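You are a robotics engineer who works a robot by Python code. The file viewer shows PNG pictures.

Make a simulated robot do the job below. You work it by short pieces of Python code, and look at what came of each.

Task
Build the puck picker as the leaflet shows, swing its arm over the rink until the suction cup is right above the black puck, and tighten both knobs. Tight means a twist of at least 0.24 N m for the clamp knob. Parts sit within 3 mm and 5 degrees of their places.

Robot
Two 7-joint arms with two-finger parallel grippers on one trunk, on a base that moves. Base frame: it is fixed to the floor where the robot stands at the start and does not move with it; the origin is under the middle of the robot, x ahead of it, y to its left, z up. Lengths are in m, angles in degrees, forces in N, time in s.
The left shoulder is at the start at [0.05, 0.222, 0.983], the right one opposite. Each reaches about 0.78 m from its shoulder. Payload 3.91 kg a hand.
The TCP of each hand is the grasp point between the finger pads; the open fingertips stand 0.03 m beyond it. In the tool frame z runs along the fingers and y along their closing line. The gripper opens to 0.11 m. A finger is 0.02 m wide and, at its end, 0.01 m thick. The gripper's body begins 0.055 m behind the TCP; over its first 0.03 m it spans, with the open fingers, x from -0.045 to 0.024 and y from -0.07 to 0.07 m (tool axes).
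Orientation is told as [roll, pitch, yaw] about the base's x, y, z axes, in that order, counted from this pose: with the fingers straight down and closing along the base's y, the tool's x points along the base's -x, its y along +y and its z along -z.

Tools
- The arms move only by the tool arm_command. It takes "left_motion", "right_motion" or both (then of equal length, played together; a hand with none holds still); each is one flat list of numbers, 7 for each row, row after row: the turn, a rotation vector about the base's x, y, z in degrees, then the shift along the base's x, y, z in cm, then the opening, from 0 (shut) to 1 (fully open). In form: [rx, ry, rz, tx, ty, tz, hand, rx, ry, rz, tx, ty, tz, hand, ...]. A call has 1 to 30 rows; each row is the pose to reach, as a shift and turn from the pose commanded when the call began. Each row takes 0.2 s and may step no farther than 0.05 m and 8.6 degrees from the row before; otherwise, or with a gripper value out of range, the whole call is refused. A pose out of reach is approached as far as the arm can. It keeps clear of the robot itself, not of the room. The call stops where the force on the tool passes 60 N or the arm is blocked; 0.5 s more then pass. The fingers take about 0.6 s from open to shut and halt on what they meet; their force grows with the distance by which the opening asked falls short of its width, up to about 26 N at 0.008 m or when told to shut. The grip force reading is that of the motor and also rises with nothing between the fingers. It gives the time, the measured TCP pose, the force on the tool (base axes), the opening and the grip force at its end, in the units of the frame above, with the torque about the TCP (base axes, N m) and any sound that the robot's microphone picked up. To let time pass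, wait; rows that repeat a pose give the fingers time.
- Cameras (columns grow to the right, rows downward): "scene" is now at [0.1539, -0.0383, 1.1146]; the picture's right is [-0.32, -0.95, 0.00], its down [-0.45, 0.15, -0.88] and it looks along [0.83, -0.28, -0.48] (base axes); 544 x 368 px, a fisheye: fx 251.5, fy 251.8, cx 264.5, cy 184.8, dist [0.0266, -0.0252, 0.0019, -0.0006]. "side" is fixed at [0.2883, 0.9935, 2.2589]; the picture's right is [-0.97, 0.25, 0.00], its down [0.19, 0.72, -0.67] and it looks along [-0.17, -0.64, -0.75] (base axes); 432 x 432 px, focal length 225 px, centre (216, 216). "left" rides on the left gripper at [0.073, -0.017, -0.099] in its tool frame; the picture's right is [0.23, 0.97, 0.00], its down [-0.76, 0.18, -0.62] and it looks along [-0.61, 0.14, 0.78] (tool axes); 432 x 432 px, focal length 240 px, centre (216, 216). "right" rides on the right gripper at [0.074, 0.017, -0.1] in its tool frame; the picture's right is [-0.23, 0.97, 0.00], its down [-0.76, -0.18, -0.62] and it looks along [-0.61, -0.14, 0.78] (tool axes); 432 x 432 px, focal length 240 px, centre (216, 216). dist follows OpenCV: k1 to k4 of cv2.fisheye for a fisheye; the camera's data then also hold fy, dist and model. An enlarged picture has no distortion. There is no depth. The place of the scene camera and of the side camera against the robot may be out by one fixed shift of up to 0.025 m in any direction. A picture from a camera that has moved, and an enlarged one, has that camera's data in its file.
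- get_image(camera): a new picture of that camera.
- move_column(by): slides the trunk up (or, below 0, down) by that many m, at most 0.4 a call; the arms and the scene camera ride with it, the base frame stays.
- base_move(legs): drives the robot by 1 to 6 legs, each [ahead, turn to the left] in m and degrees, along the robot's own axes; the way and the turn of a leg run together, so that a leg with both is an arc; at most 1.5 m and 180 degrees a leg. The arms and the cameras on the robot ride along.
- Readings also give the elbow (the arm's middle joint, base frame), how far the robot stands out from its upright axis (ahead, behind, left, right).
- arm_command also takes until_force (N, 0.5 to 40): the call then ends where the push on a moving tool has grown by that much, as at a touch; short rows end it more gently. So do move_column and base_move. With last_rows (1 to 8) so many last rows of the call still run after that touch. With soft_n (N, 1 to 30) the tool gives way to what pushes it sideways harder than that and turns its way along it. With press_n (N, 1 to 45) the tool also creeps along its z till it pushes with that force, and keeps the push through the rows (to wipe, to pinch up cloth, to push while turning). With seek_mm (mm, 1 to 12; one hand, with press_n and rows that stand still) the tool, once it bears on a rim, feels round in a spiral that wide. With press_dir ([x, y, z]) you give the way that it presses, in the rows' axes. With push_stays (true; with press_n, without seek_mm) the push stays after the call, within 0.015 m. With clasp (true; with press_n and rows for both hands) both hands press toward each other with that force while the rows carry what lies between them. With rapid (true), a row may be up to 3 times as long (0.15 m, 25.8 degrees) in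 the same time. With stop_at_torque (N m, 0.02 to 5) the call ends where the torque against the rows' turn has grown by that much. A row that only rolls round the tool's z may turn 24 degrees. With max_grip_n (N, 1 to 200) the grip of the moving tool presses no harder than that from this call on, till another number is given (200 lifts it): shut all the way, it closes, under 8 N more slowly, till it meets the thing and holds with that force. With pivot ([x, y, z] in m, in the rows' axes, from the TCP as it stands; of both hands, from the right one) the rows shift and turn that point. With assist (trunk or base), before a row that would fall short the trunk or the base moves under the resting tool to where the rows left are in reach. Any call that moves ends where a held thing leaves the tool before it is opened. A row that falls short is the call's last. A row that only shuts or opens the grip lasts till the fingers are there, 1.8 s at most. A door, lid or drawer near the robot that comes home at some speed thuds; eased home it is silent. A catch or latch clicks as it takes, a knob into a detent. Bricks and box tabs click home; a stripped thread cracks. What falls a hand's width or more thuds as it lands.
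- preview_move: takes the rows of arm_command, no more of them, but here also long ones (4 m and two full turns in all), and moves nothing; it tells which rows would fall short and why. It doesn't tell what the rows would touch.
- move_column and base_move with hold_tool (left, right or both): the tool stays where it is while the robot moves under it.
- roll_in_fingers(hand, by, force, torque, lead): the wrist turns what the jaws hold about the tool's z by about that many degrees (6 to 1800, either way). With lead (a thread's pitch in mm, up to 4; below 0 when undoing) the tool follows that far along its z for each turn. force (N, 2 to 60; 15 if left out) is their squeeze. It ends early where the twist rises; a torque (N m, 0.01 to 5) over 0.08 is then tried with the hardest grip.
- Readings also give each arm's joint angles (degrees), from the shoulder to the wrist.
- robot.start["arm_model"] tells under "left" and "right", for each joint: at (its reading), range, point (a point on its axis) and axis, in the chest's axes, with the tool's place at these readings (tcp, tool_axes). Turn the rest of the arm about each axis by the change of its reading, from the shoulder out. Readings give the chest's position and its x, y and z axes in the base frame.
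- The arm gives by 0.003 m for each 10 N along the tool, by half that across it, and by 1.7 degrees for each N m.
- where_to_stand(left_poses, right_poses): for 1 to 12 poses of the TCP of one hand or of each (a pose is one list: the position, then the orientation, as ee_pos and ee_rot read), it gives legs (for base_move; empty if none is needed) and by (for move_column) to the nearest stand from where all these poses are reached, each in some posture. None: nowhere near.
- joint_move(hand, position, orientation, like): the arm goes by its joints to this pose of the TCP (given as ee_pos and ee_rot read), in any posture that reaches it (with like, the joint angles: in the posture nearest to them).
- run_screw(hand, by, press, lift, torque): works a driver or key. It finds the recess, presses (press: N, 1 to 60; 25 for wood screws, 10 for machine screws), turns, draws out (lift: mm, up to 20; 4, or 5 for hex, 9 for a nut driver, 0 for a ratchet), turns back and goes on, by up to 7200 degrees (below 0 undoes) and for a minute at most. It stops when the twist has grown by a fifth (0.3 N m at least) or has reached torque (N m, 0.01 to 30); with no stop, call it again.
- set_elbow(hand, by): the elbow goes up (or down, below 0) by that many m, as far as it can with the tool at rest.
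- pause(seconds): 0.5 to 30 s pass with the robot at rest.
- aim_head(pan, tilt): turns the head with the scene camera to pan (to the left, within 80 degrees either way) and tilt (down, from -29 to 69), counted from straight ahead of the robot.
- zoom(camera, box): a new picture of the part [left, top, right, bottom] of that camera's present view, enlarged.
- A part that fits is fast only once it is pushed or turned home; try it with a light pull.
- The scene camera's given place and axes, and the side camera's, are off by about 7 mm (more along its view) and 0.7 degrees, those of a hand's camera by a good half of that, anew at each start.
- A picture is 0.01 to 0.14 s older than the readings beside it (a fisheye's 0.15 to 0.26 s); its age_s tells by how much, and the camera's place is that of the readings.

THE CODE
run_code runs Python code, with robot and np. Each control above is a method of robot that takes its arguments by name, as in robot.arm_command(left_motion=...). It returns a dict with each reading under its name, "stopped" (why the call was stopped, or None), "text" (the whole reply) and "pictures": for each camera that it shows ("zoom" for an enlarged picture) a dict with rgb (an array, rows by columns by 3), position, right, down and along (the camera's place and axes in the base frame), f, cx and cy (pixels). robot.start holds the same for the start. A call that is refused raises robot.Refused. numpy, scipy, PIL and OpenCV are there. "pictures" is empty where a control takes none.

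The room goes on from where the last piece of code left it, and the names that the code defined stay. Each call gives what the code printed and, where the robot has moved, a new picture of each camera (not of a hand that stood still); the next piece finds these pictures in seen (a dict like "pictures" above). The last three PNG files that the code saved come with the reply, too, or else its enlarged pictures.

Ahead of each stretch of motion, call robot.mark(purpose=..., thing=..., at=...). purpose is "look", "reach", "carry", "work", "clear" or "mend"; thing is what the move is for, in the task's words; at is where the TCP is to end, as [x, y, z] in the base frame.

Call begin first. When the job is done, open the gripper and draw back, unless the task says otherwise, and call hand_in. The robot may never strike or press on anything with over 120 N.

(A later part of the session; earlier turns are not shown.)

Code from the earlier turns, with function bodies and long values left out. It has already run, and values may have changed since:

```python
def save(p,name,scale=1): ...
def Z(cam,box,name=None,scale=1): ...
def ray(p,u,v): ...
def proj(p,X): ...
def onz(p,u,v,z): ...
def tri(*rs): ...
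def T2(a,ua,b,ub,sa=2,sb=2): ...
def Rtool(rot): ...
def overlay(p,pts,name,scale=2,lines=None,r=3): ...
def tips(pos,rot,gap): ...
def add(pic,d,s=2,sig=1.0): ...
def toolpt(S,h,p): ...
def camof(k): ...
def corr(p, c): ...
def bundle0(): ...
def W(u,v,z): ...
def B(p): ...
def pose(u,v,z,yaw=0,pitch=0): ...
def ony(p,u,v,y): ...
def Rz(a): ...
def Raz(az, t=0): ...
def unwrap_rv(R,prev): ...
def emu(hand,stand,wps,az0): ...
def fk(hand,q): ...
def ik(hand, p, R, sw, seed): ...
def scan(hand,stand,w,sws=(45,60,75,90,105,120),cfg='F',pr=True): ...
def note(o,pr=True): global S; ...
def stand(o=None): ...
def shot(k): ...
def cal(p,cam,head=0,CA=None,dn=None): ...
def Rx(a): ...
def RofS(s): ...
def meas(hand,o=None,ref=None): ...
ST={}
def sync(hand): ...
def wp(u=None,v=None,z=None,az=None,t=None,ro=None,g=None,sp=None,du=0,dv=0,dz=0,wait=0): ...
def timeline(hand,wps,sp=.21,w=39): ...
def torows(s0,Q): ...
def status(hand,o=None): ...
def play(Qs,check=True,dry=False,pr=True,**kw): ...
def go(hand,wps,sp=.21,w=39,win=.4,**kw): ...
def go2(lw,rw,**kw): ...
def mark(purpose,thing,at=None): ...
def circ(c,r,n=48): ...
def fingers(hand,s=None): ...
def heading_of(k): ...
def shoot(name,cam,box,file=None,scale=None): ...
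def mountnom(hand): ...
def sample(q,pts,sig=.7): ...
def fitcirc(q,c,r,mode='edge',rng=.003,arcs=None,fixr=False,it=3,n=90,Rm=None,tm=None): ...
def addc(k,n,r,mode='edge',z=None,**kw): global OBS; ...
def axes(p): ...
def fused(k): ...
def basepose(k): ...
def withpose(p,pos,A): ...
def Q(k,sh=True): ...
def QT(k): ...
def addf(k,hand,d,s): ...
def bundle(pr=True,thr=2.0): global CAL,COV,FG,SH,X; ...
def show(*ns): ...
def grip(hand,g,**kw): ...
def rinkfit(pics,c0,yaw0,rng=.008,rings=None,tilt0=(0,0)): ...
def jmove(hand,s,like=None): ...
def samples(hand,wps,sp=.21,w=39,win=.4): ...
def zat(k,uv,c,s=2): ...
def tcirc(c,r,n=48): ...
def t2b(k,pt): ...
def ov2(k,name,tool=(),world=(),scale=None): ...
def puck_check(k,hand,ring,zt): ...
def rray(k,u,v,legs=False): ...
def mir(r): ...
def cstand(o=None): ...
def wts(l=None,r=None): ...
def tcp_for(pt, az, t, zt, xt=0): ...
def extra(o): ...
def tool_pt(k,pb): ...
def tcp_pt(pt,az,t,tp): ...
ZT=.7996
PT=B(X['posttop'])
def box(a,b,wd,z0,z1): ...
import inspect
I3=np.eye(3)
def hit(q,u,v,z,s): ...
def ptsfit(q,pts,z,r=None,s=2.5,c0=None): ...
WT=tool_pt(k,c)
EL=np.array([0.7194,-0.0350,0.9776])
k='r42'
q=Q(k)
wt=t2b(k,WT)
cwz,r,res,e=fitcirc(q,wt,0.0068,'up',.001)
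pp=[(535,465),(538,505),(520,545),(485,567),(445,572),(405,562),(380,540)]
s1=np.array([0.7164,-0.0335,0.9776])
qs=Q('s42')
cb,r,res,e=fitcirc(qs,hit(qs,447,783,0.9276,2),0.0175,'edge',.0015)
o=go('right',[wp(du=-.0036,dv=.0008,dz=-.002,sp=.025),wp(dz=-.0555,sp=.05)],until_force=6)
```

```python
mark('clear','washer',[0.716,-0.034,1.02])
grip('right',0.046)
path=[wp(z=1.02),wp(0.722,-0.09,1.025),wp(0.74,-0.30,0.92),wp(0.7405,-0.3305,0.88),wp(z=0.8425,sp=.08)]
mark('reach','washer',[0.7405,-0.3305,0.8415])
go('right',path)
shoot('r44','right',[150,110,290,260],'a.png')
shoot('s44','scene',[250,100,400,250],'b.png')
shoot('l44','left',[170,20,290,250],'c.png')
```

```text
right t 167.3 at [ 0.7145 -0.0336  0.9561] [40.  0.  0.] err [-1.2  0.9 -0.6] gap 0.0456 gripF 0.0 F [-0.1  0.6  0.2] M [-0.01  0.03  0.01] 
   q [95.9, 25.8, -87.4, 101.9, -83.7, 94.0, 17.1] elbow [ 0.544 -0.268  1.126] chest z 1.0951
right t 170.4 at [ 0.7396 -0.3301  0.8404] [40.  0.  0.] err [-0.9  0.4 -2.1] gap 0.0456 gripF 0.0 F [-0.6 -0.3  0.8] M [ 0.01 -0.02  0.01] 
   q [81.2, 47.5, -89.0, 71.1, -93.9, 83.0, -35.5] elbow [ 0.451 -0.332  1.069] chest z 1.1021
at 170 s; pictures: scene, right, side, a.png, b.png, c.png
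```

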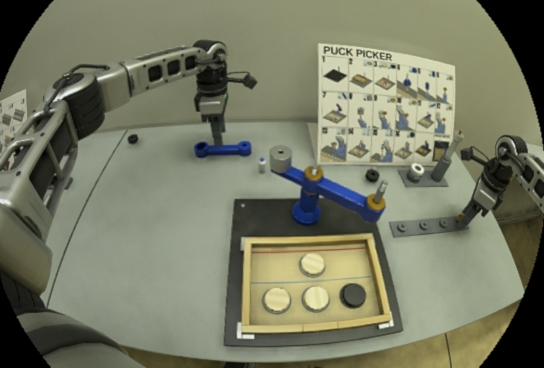

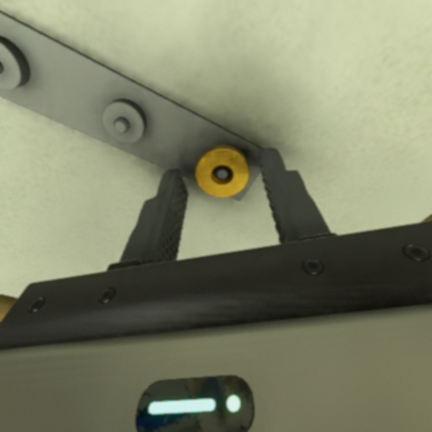

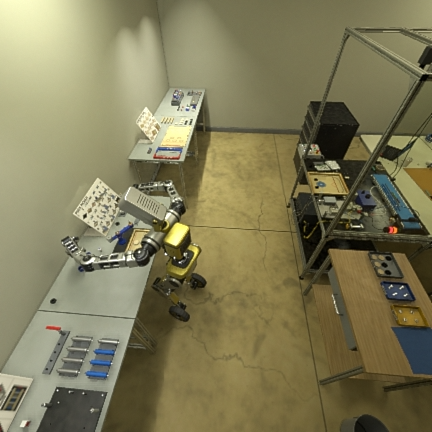

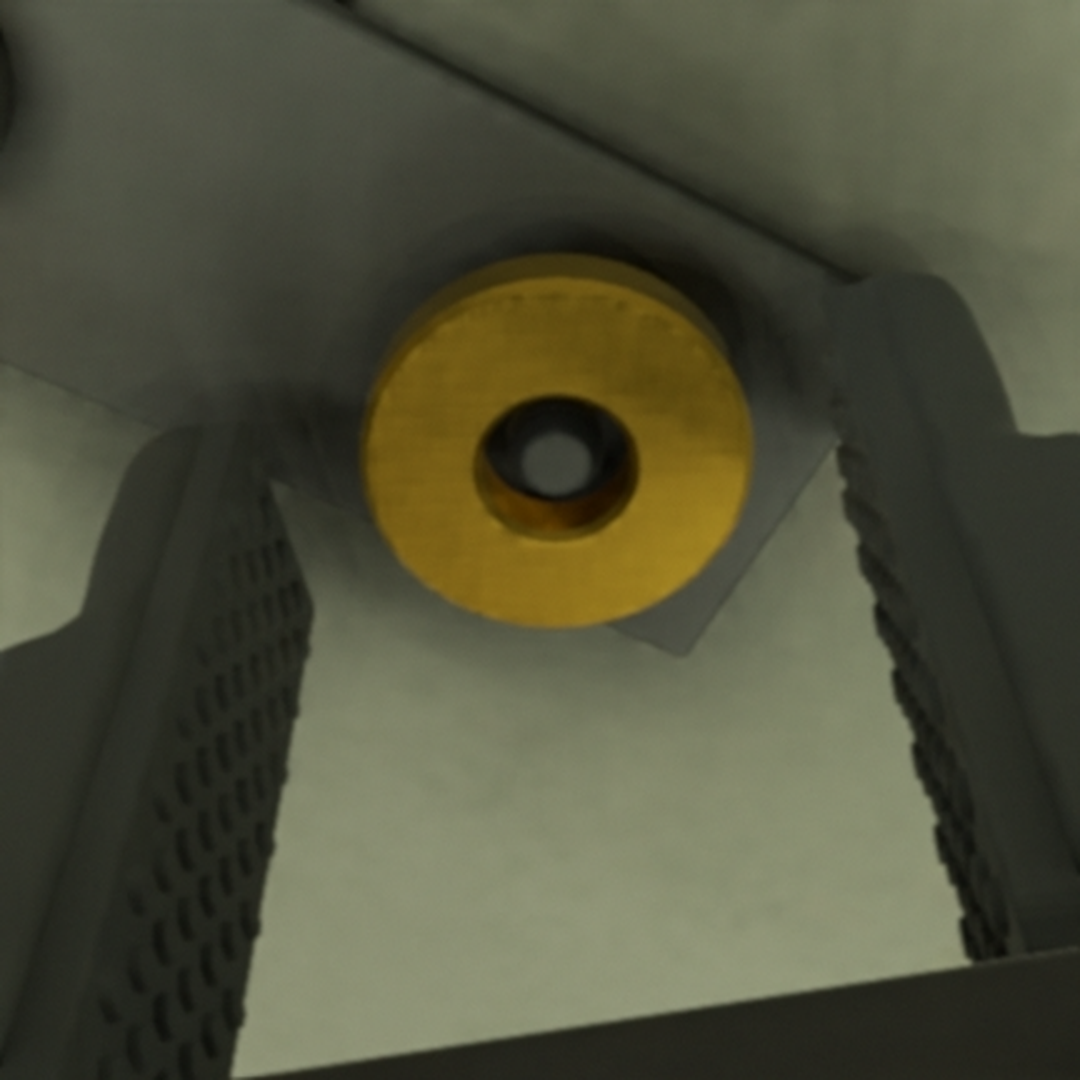

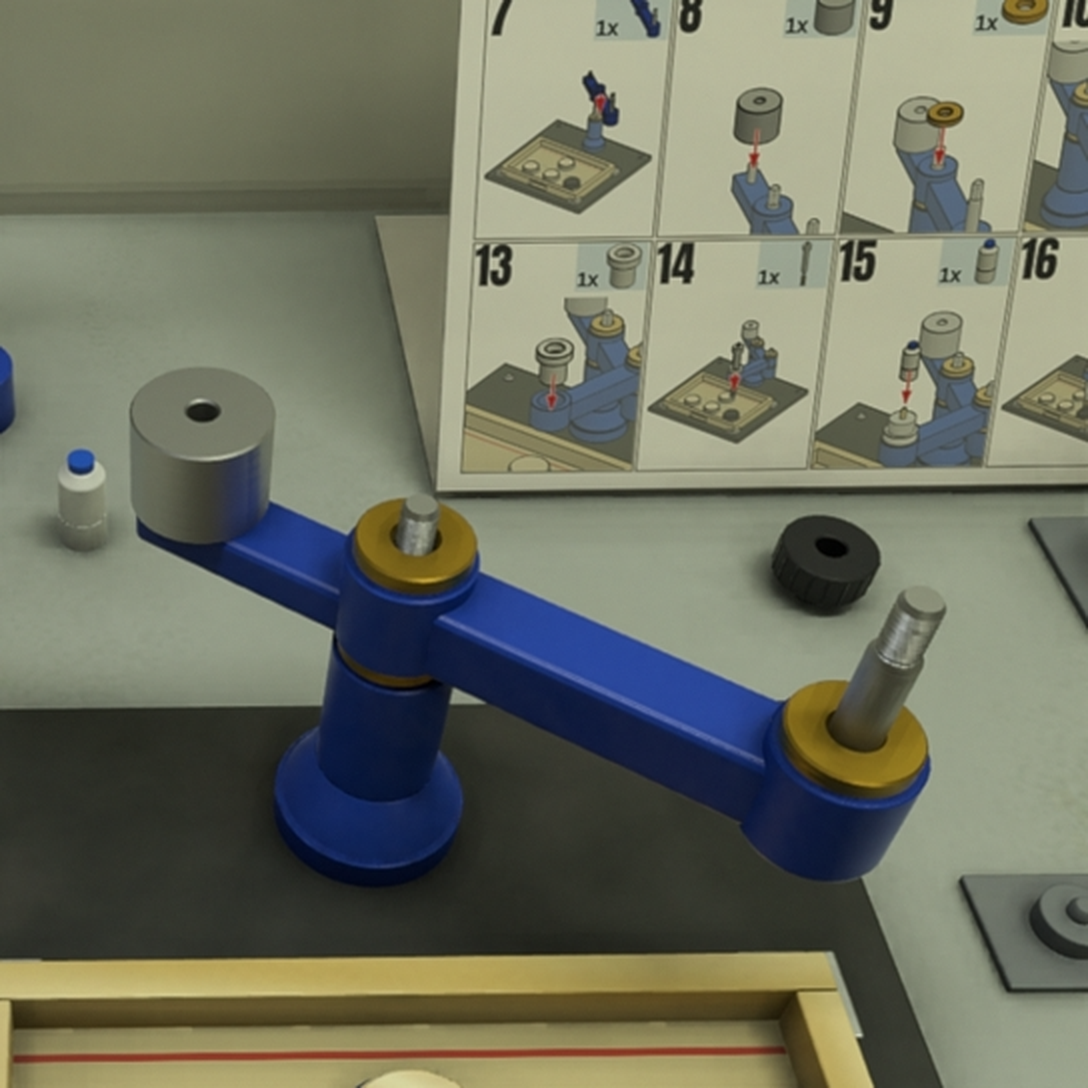

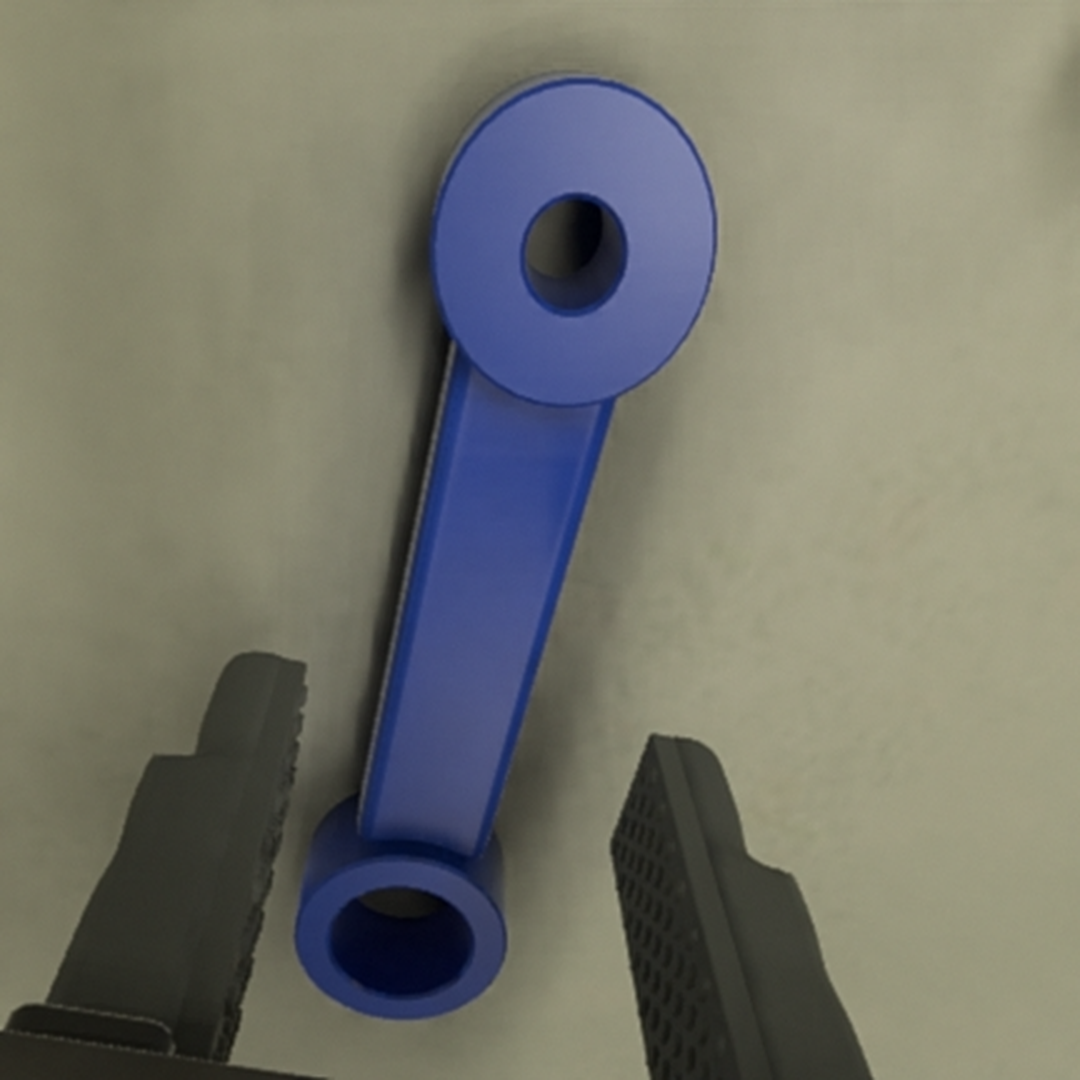

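```python
k='l44';q=Q(k);zt=ZT+.026
c1,r,res,e=fitcirc(q,hit(q,574,254,zt,2.5),0.0068,'up',.0012);print(c1.round(4),r,res)
c1o,r,res,e=fitcirc(q,c1,0.018,'edge',.001);print(c1o.round(4),r,res)
c2,r,res,e=fitcirc(q,hit(q,401,938,zt,2.5),0.0138,'up',.0015);print(c2.round(4),r,res)
d=c1-c2;print(np.hypot(*d[:2]),np.degrees(np.arctan2(d[1],d[0])))
err=B(fused(k)[0])-ST['left'][:3];print(err.round(4))
qs=Q('s44')
cb,r,res,e=fitcirc(qs,hit(qs,855,735,0.9336,2),0.0155,'edge',.0015);print('elbow washer',cb.round(4),r,res)
print('stud',hit(qs,921,601,0.9776,2),'post',hit(qs,421,506,PT[2],2))
```

```text
[0.9965 0.1947 0.8256] 0.0067978056248206705 0.018238921435099944
[0.9962 0.1946 0.8256] 0.01765708726287215 0.11704153700491972
[0.9971 0.3099 0.8256] 0.013407096929280635 0.18592648761591846
0.11516842809079857 -90.26895403946445
[ 0.002  -0.0008 -0.0006]
elbow washer [ 0.7166 -0.0336  0.9336] 0.016010559706076465 0.16001042176048802
stud [ 0.7173 -0.0329  0.9776] post [0.783  0.0599 0.9454]
at 170 s; pictures: none, as the robot has not moved
```

```python
mark('reach','forearm',[0.9955,0.258,0.8335])
go('left',[wp(0.9955,0.258,0.8338,sp=.08)])
grip('left',0)
shoot('l45','left',[195,15,300,135],'a.png')
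k='l45';q=QT(k)
zt=tool_pt(k,[0.9965,0.1947,ZT+.026]);print(zt.round(4))
ct,rt,res,e=fitcirc(q,zt,0.0068,'up',.002,Rm=I3); print('top',ct.round(5),rt,res)
```

```text
left t 171.7 at [0.9943 0.2584 0.8329] [-90.   -0.   -0.2] err [-1.2  0.4 -0.9] gap 0.0461 gripF 0.0 F [ 1.  -0.9 -0.1] M [-0.    0.04 -0.01] 
   q [86.2, 34.6, -100.5, 52.4, -84.6, 78.2, -53.3] elbow [0.757 0.414 1.08 ] chest z 1.1021
left t 172.3 at [0.9943 0.2582 0.8327] [-90.    0.1  -0.2] err [-1.2  0.2 -1.1] gap 0.0233 gripF 25.9 F [-0.3  0.6  0.2] M [0.   0.   0.02] 
   q [86.2, 34.6, -100.5, 52.4, -84.5, 78.1, -53.3] elbow [0.757 0.414 1.08 ] chest z 1.1021
[ 0.0632 -0.0011  0.007 ]
top [0.0632 0.0003 0.007 ] 0.006852952049807255 0.006952872884397748
at 172 s; pictures: scene, left, side, a.png
```

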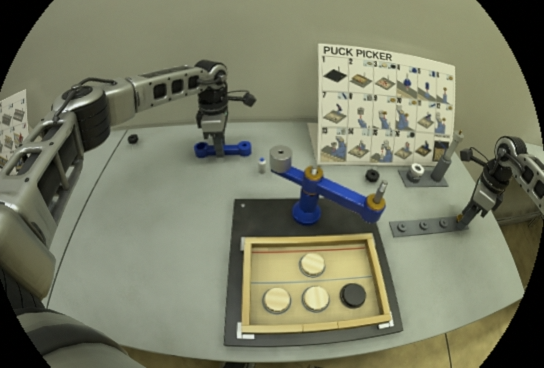

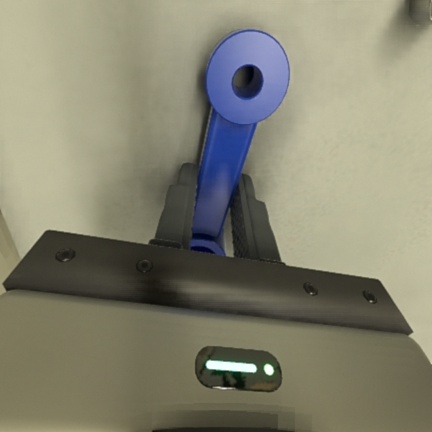

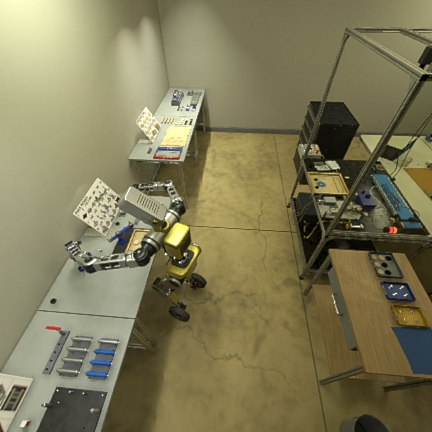

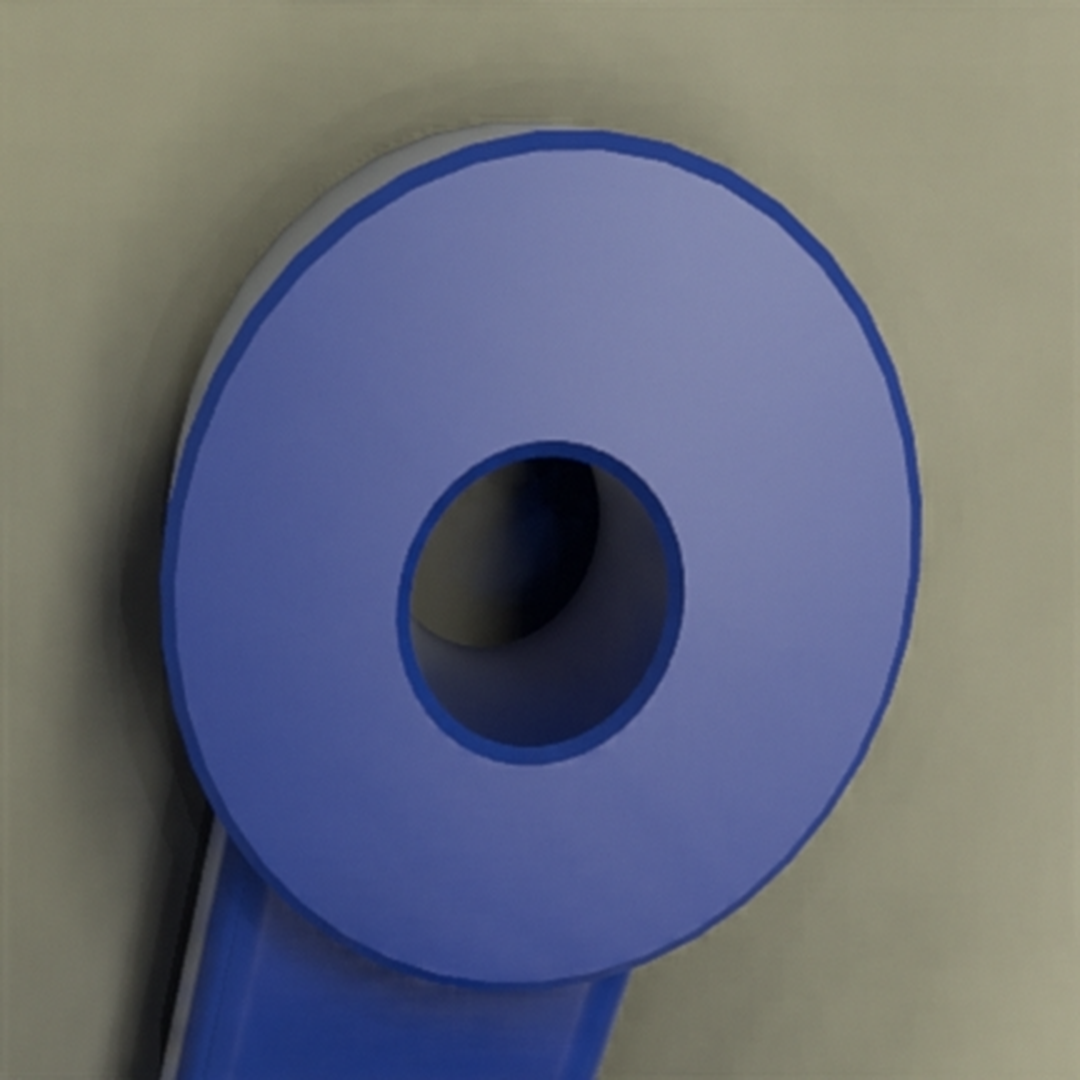

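```python
def pv(hand,wps,**kw):
    Qs=samples(hand,wps,sp=.21,w=39,win=.4)
    idx=np.unique(np.linspace(0,len(Qs)-1,min(30,len(Qs))).round().astype(int))
    t=robot.preview_move(**{hand+'_motion':torows(ST[hand],Qs[idx])})['text'];print(len(Qs),t)
tip=np.array([0.7170,-0.0334])+0.115*np.array([np.cos(np.radians(139)),np.sin(np.radians(139))]);print(tip)
pv('right',[wp(z=0.95),wp(0.885,-0.245,0.90,-15,35),wp(z=0.85),wp(z=0.95),wp(tip[0],tip[1]-.01,1.03,70,35),wp(z=0.98)])
pv('right',[wp(z=1.0),wp(0.885,-0.325,1.02,-22,20),wp(z=0.965),wp(z=1.14),wp(tip[0],tip[1]-.01,1.15,70,20),wp(z=0.99)])
pv('right',[wp(z=0.95),wp(0.892,-0.12,0.90,0,0),wp(z=0.835)])
FH=np.array([0.0632,0.0003,0.033]);EL=np.array([0.7170,-0.0334,0.9776])
hov=tcp_pt(EL+[0,0,.006],-41,0,FH);print(hov)
pv('left',[wp(dz=.06),wp(0.88,0.22,1.0,-75),wp(0.70,0.06,1.03,-45),wp(hov[0],hov[1],1.028,-41),wp(*hov),wp(z=.965)])
```

```text
[0.6302 0.042 ]
29 every row is in reach
36 every row is in reach
13 every row is in reach
[0.6695 0.0083 1.0166]
16 every row is in reach
at 172 s; pictures: scene, side
```

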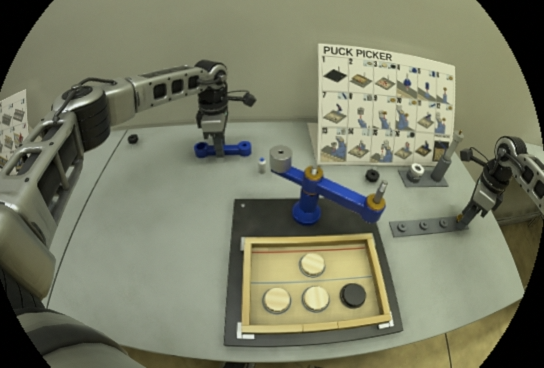

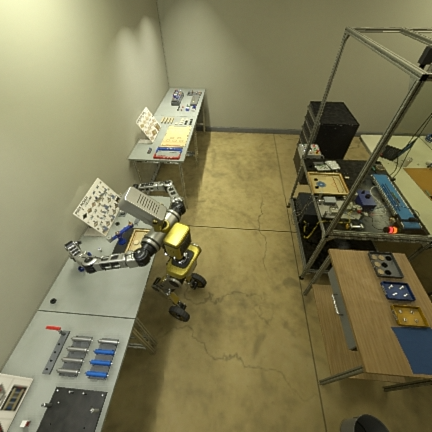

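```python
mark('carry','forearm',[hov[0],hov[1],0.9666])
go('left',[wp(dz=.06),wp(0.88,0.22,1.005,-75),wp(0.70,0.06,1.03,-45),wp(hov[0],hov[1],1.028,-41),wp(*hov)])
shoot('l46','left',[195,15,300,135],'a.png')
shoot('s46','scene',[280,120,430,270],'b.png')
status('right')
```

```text
left t 175.7 at [0.6702 0.0072 1.0141] [-41.4   0.1   0. ] err [ 0.7 -1.1 -2.5] gap 0.0233 gripF 26.3 F [-0.3 -0.  -1.1] M [-0.01  0.01 -0.01] 
   q [112.1, 9.4, -93.5, 98.6, -68.5, 87.0, 65.9] elbow [0.738 0.286 1.213] chest z 1.103
right t 175.7 at [ 0.7396 -0.3298  0.8406] [40.  0.  0.] err [-0.9  0.7 -1.9] gap 0.0456 gripF 0.1 F [ 0.2  0.2 -0.3] M [-0.02  0.03 -0.03] 
   q [81.1, 47.5, -89.0, 71.2, -94.0, 82.9, -35.4] elbow [ 0.455 -0.332  1.072] chest z 1.103
at 176 s; pictures: scene, left, side, a.png, b.png
```

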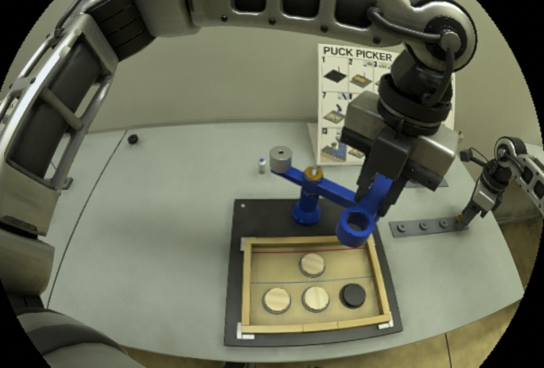

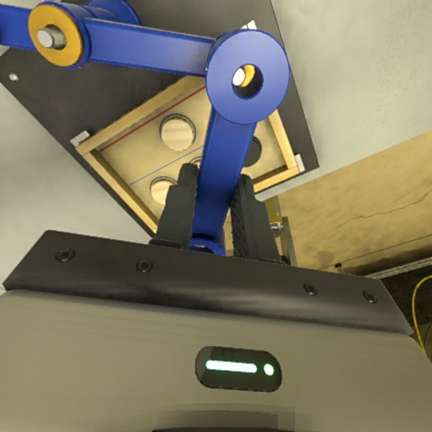

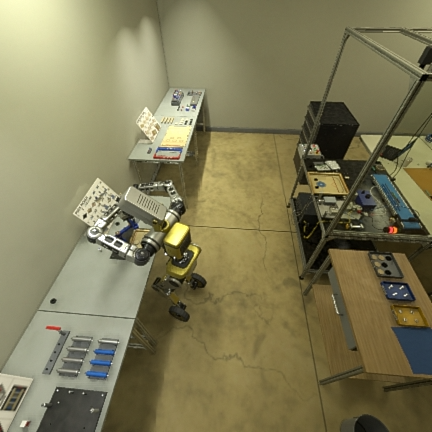

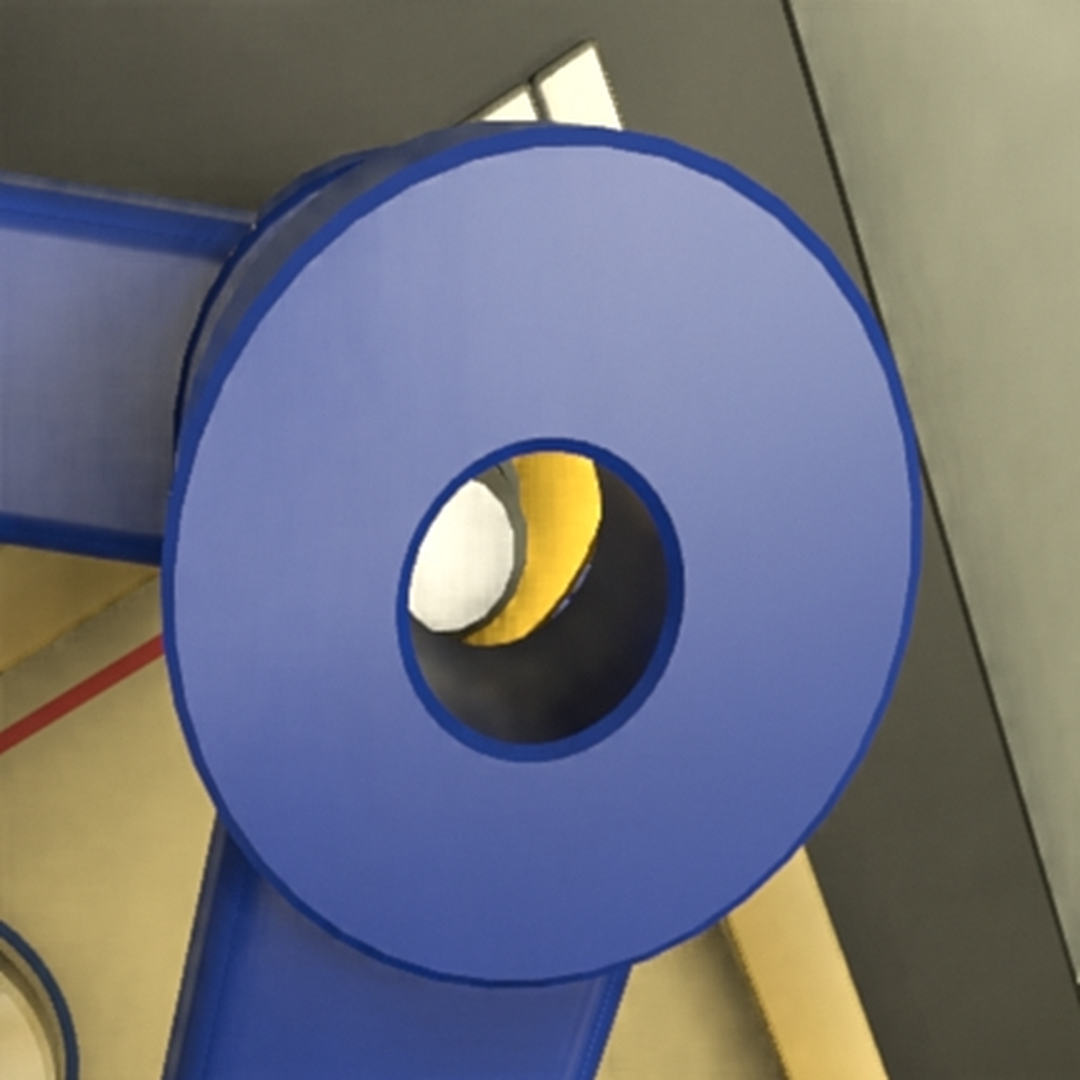

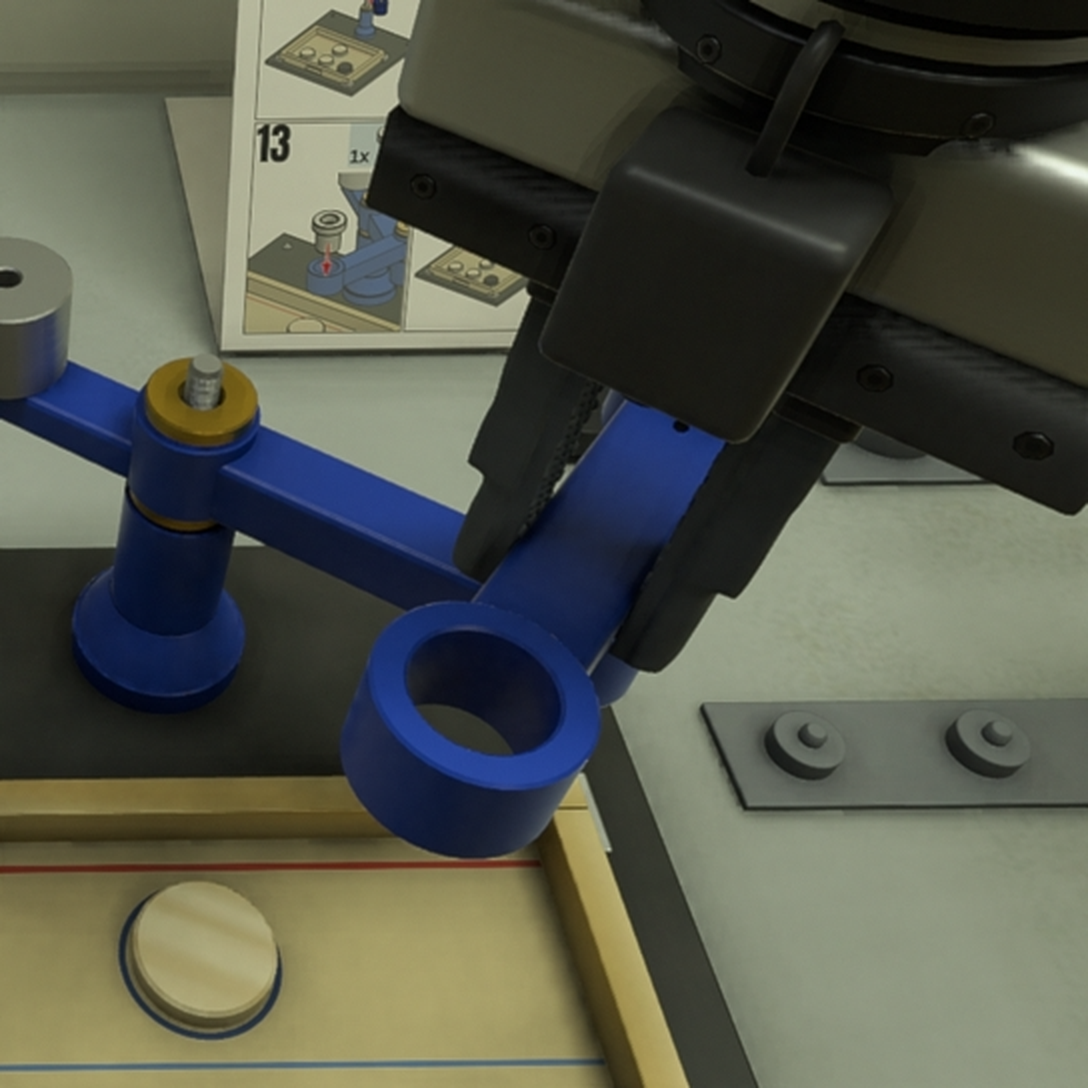

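```python
k='l46';q=Q(k)
bot=t2b(k,FH)
cb,rb,res,e=fitcirc(q,bot,.0063,'down',.001,arcs=[(110,240)],fixr=True);print('bot',cb.round(4),res,bot.round(4))
print('bot',ptsfit(q,[(595,462),(602,505),(592,560),(562,605),(530,634),(495,646),(465,640)],bot[2],.0063,c0=bot))
print('tip',ptsfit(q,[(470,479),(500,500),(514,545),(508,585),(485,620),(450,633),(420,624)],EL[2],c0=EL))
ct,rb,res,e=fitcirc(q,t2b(k,[.0632,.0003,.007]),.0068,'up',.001);print('top',ct.round(4))
```

```text
bot [ 0.718  -0.0349  0.9813] 0.14795233317209128 [ 0.7175 -0.0351  0.9813]
bot (array([ 0.7177, -0.0351]), np.float64(0.149))
tip (array([ 0.7166, -0.0323,  0.004 ]), np.float64(0.13))
top [ 0.7176 -0.0351  1.0073]
at 176 s; pictures: none, as the robot has not moved
```

```python
o=go('left',[wp(du=-.001,dv=.0027,sp=.02),wp(dz=-.0505,sp=.05)],until_force=8)
print(o['stopped'])
shoot('l47','left',[195,15,300,135],'a.png')
shoot('s47','scene',[280,120,430,270],'b.png')
print(t2b('l47',FH))
```

```text
left t 178.4 at [0.6684 0.0105 0.9671] [-41.7   0.3  -0.1] err [-0.1 -0.5  1. ] gap 0.0233 gripF 26.0 F [-1.3 -1.9  0.8] M [-0.06 -0.02 -0.13] 
   q [108.8, 9.7, -98.4, 102.3, -73.0, 81.1, 67.6] elbow [0.742 0.289 1.193] chest z 1.1015
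None
[ 0.7155 -0.0319  0.9338]
at 178 s; pictures: scene, left, side, a.png, b.png
```

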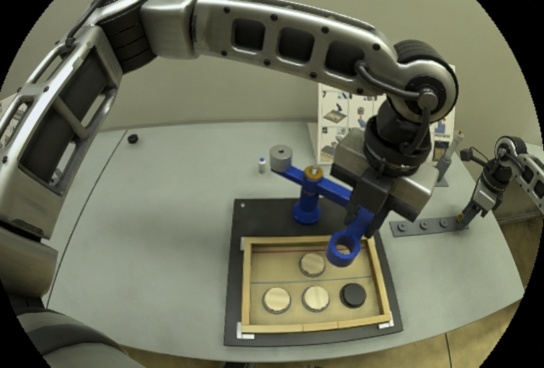

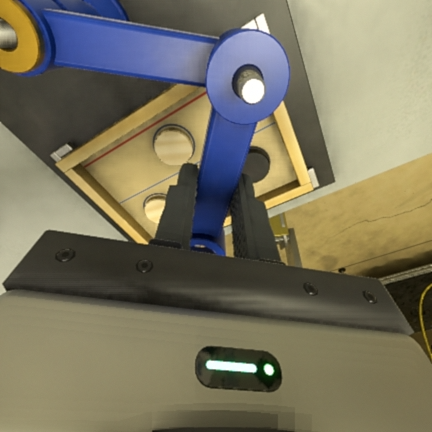

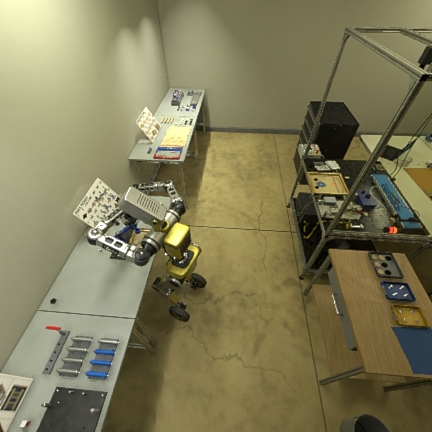

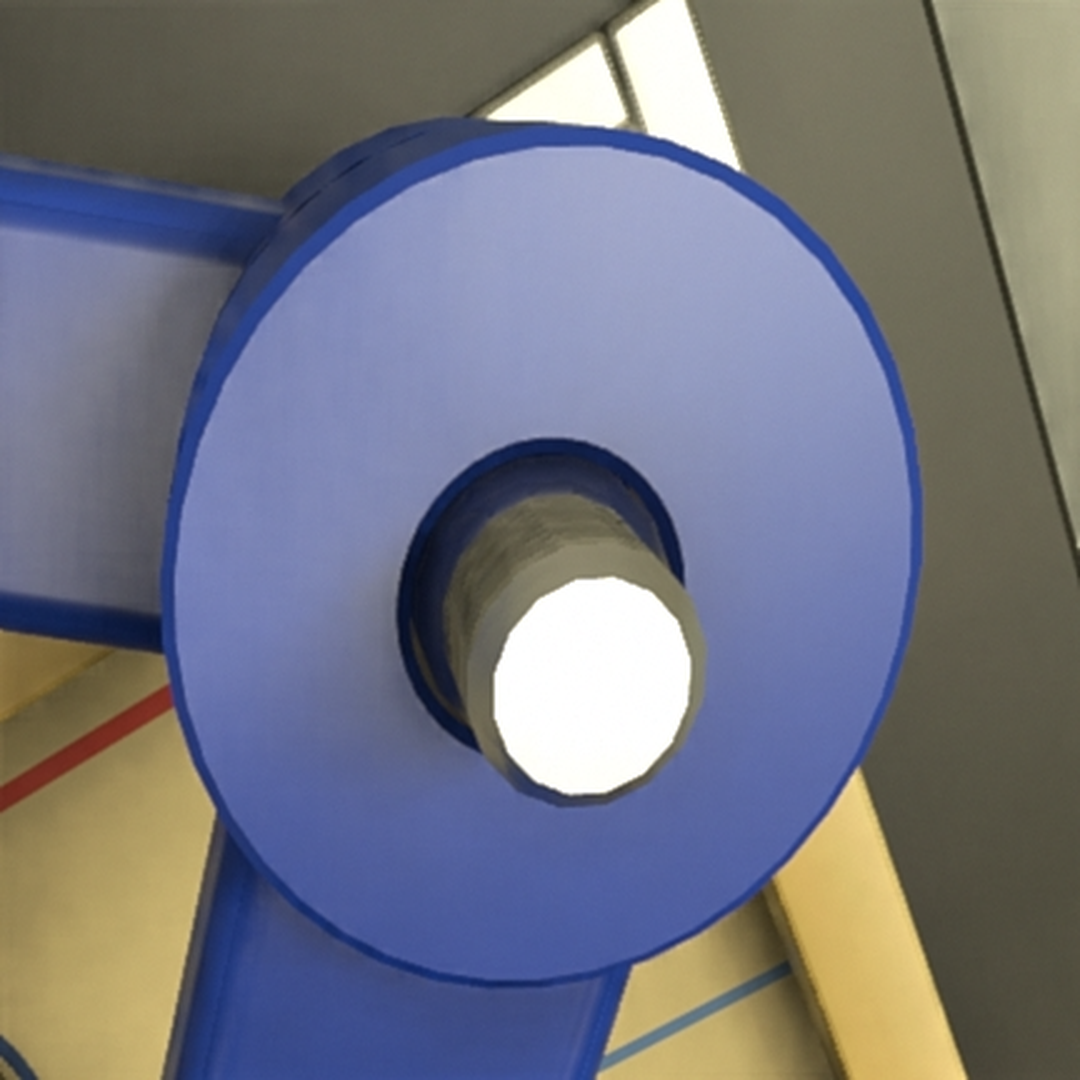

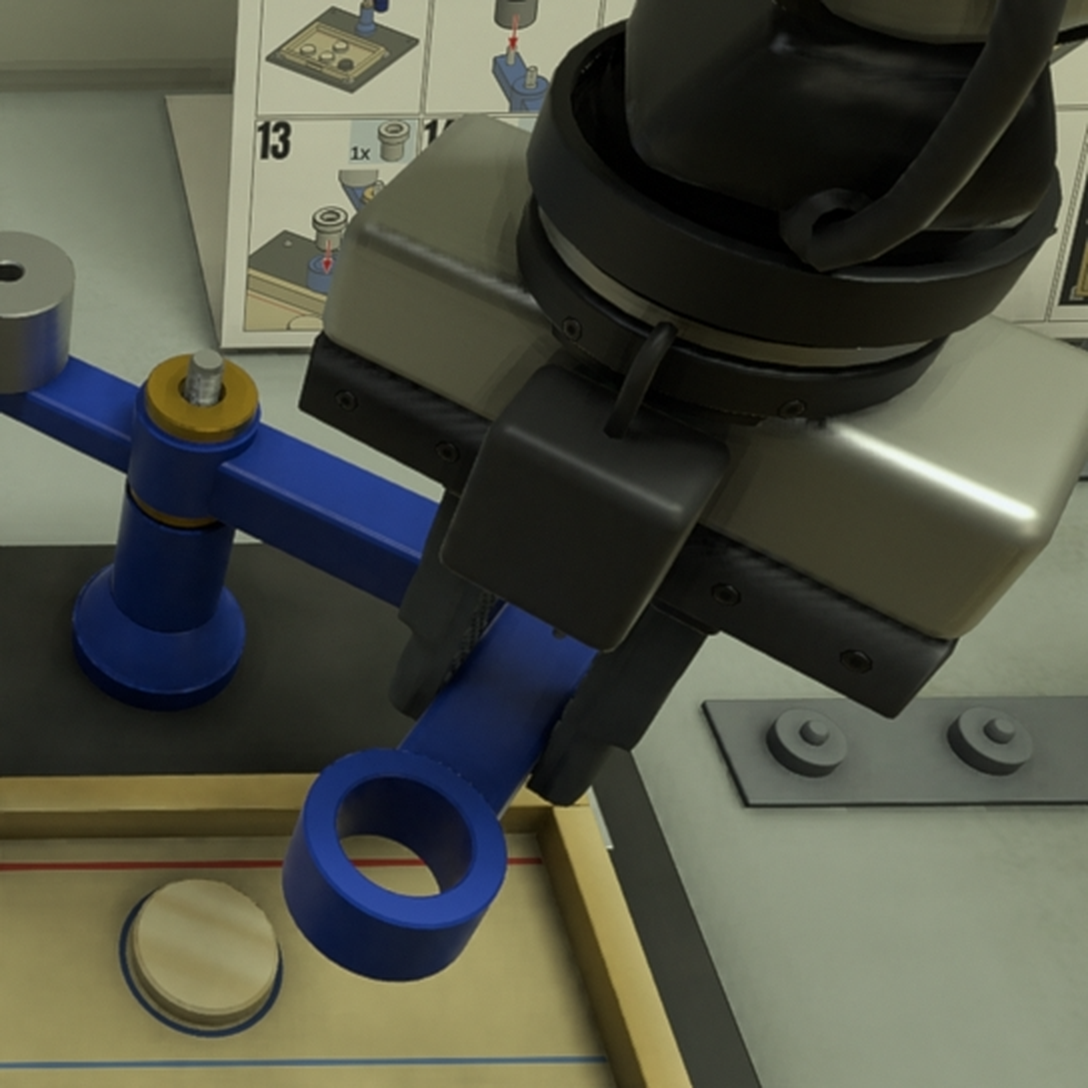

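```python
mark('clear','forearm',[0.668,0.011,1.02])
grip('left',0.042)
path=[wp(z=1.015),wp(0.76,0.10,1.02,-30,g=0.034),wp(0.90,0.16,1.0,-20),wp(0.923,0.149,0.95),wp(z=0.895)]
mark('reach','fitting',[0.923,0.149,0.845])
go('left',path)
shoot('s48','scene',[270,130,420,280],'b.png')
shoot('l48','left',[150,100,290,240],'a.png')
shoot('r48','right',[180,130,270,220],'c.png')
```

```text
left t 178.9 at [0.6674 0.0119 0.9653] [-41.3   0.4  -0.1] err [-1.1  0.9 -0.8] gap 0.0425 gripF 0.0 F [ 0.4 -0.2 -0.3] M [ 0.03  0.   -0.04] 
   q [108.8, 9.9, -98.5, 102.6, -73.2, 81.0, 68.2] elbow [0.742 0.289 1.193] chest z 1.1014
left t 181.9 at [0.9228 0.1497 0.8932] [-20.4   0.3  -0.1] err [-0.2  0.7 -1.8] gap 0.0345 gripF 0.0 F [-0.2  0.5 -0.1] M [-0.03 -0.    0.03] 
   q [96.3, 29.7, -104.9, 71.9, -81.1, 80.4, 39.7] elbow [0.763 0.385 1.127] chest z 1.104
at 182 s; pictures: scene, left, side, b.png, a.png, c.png
```

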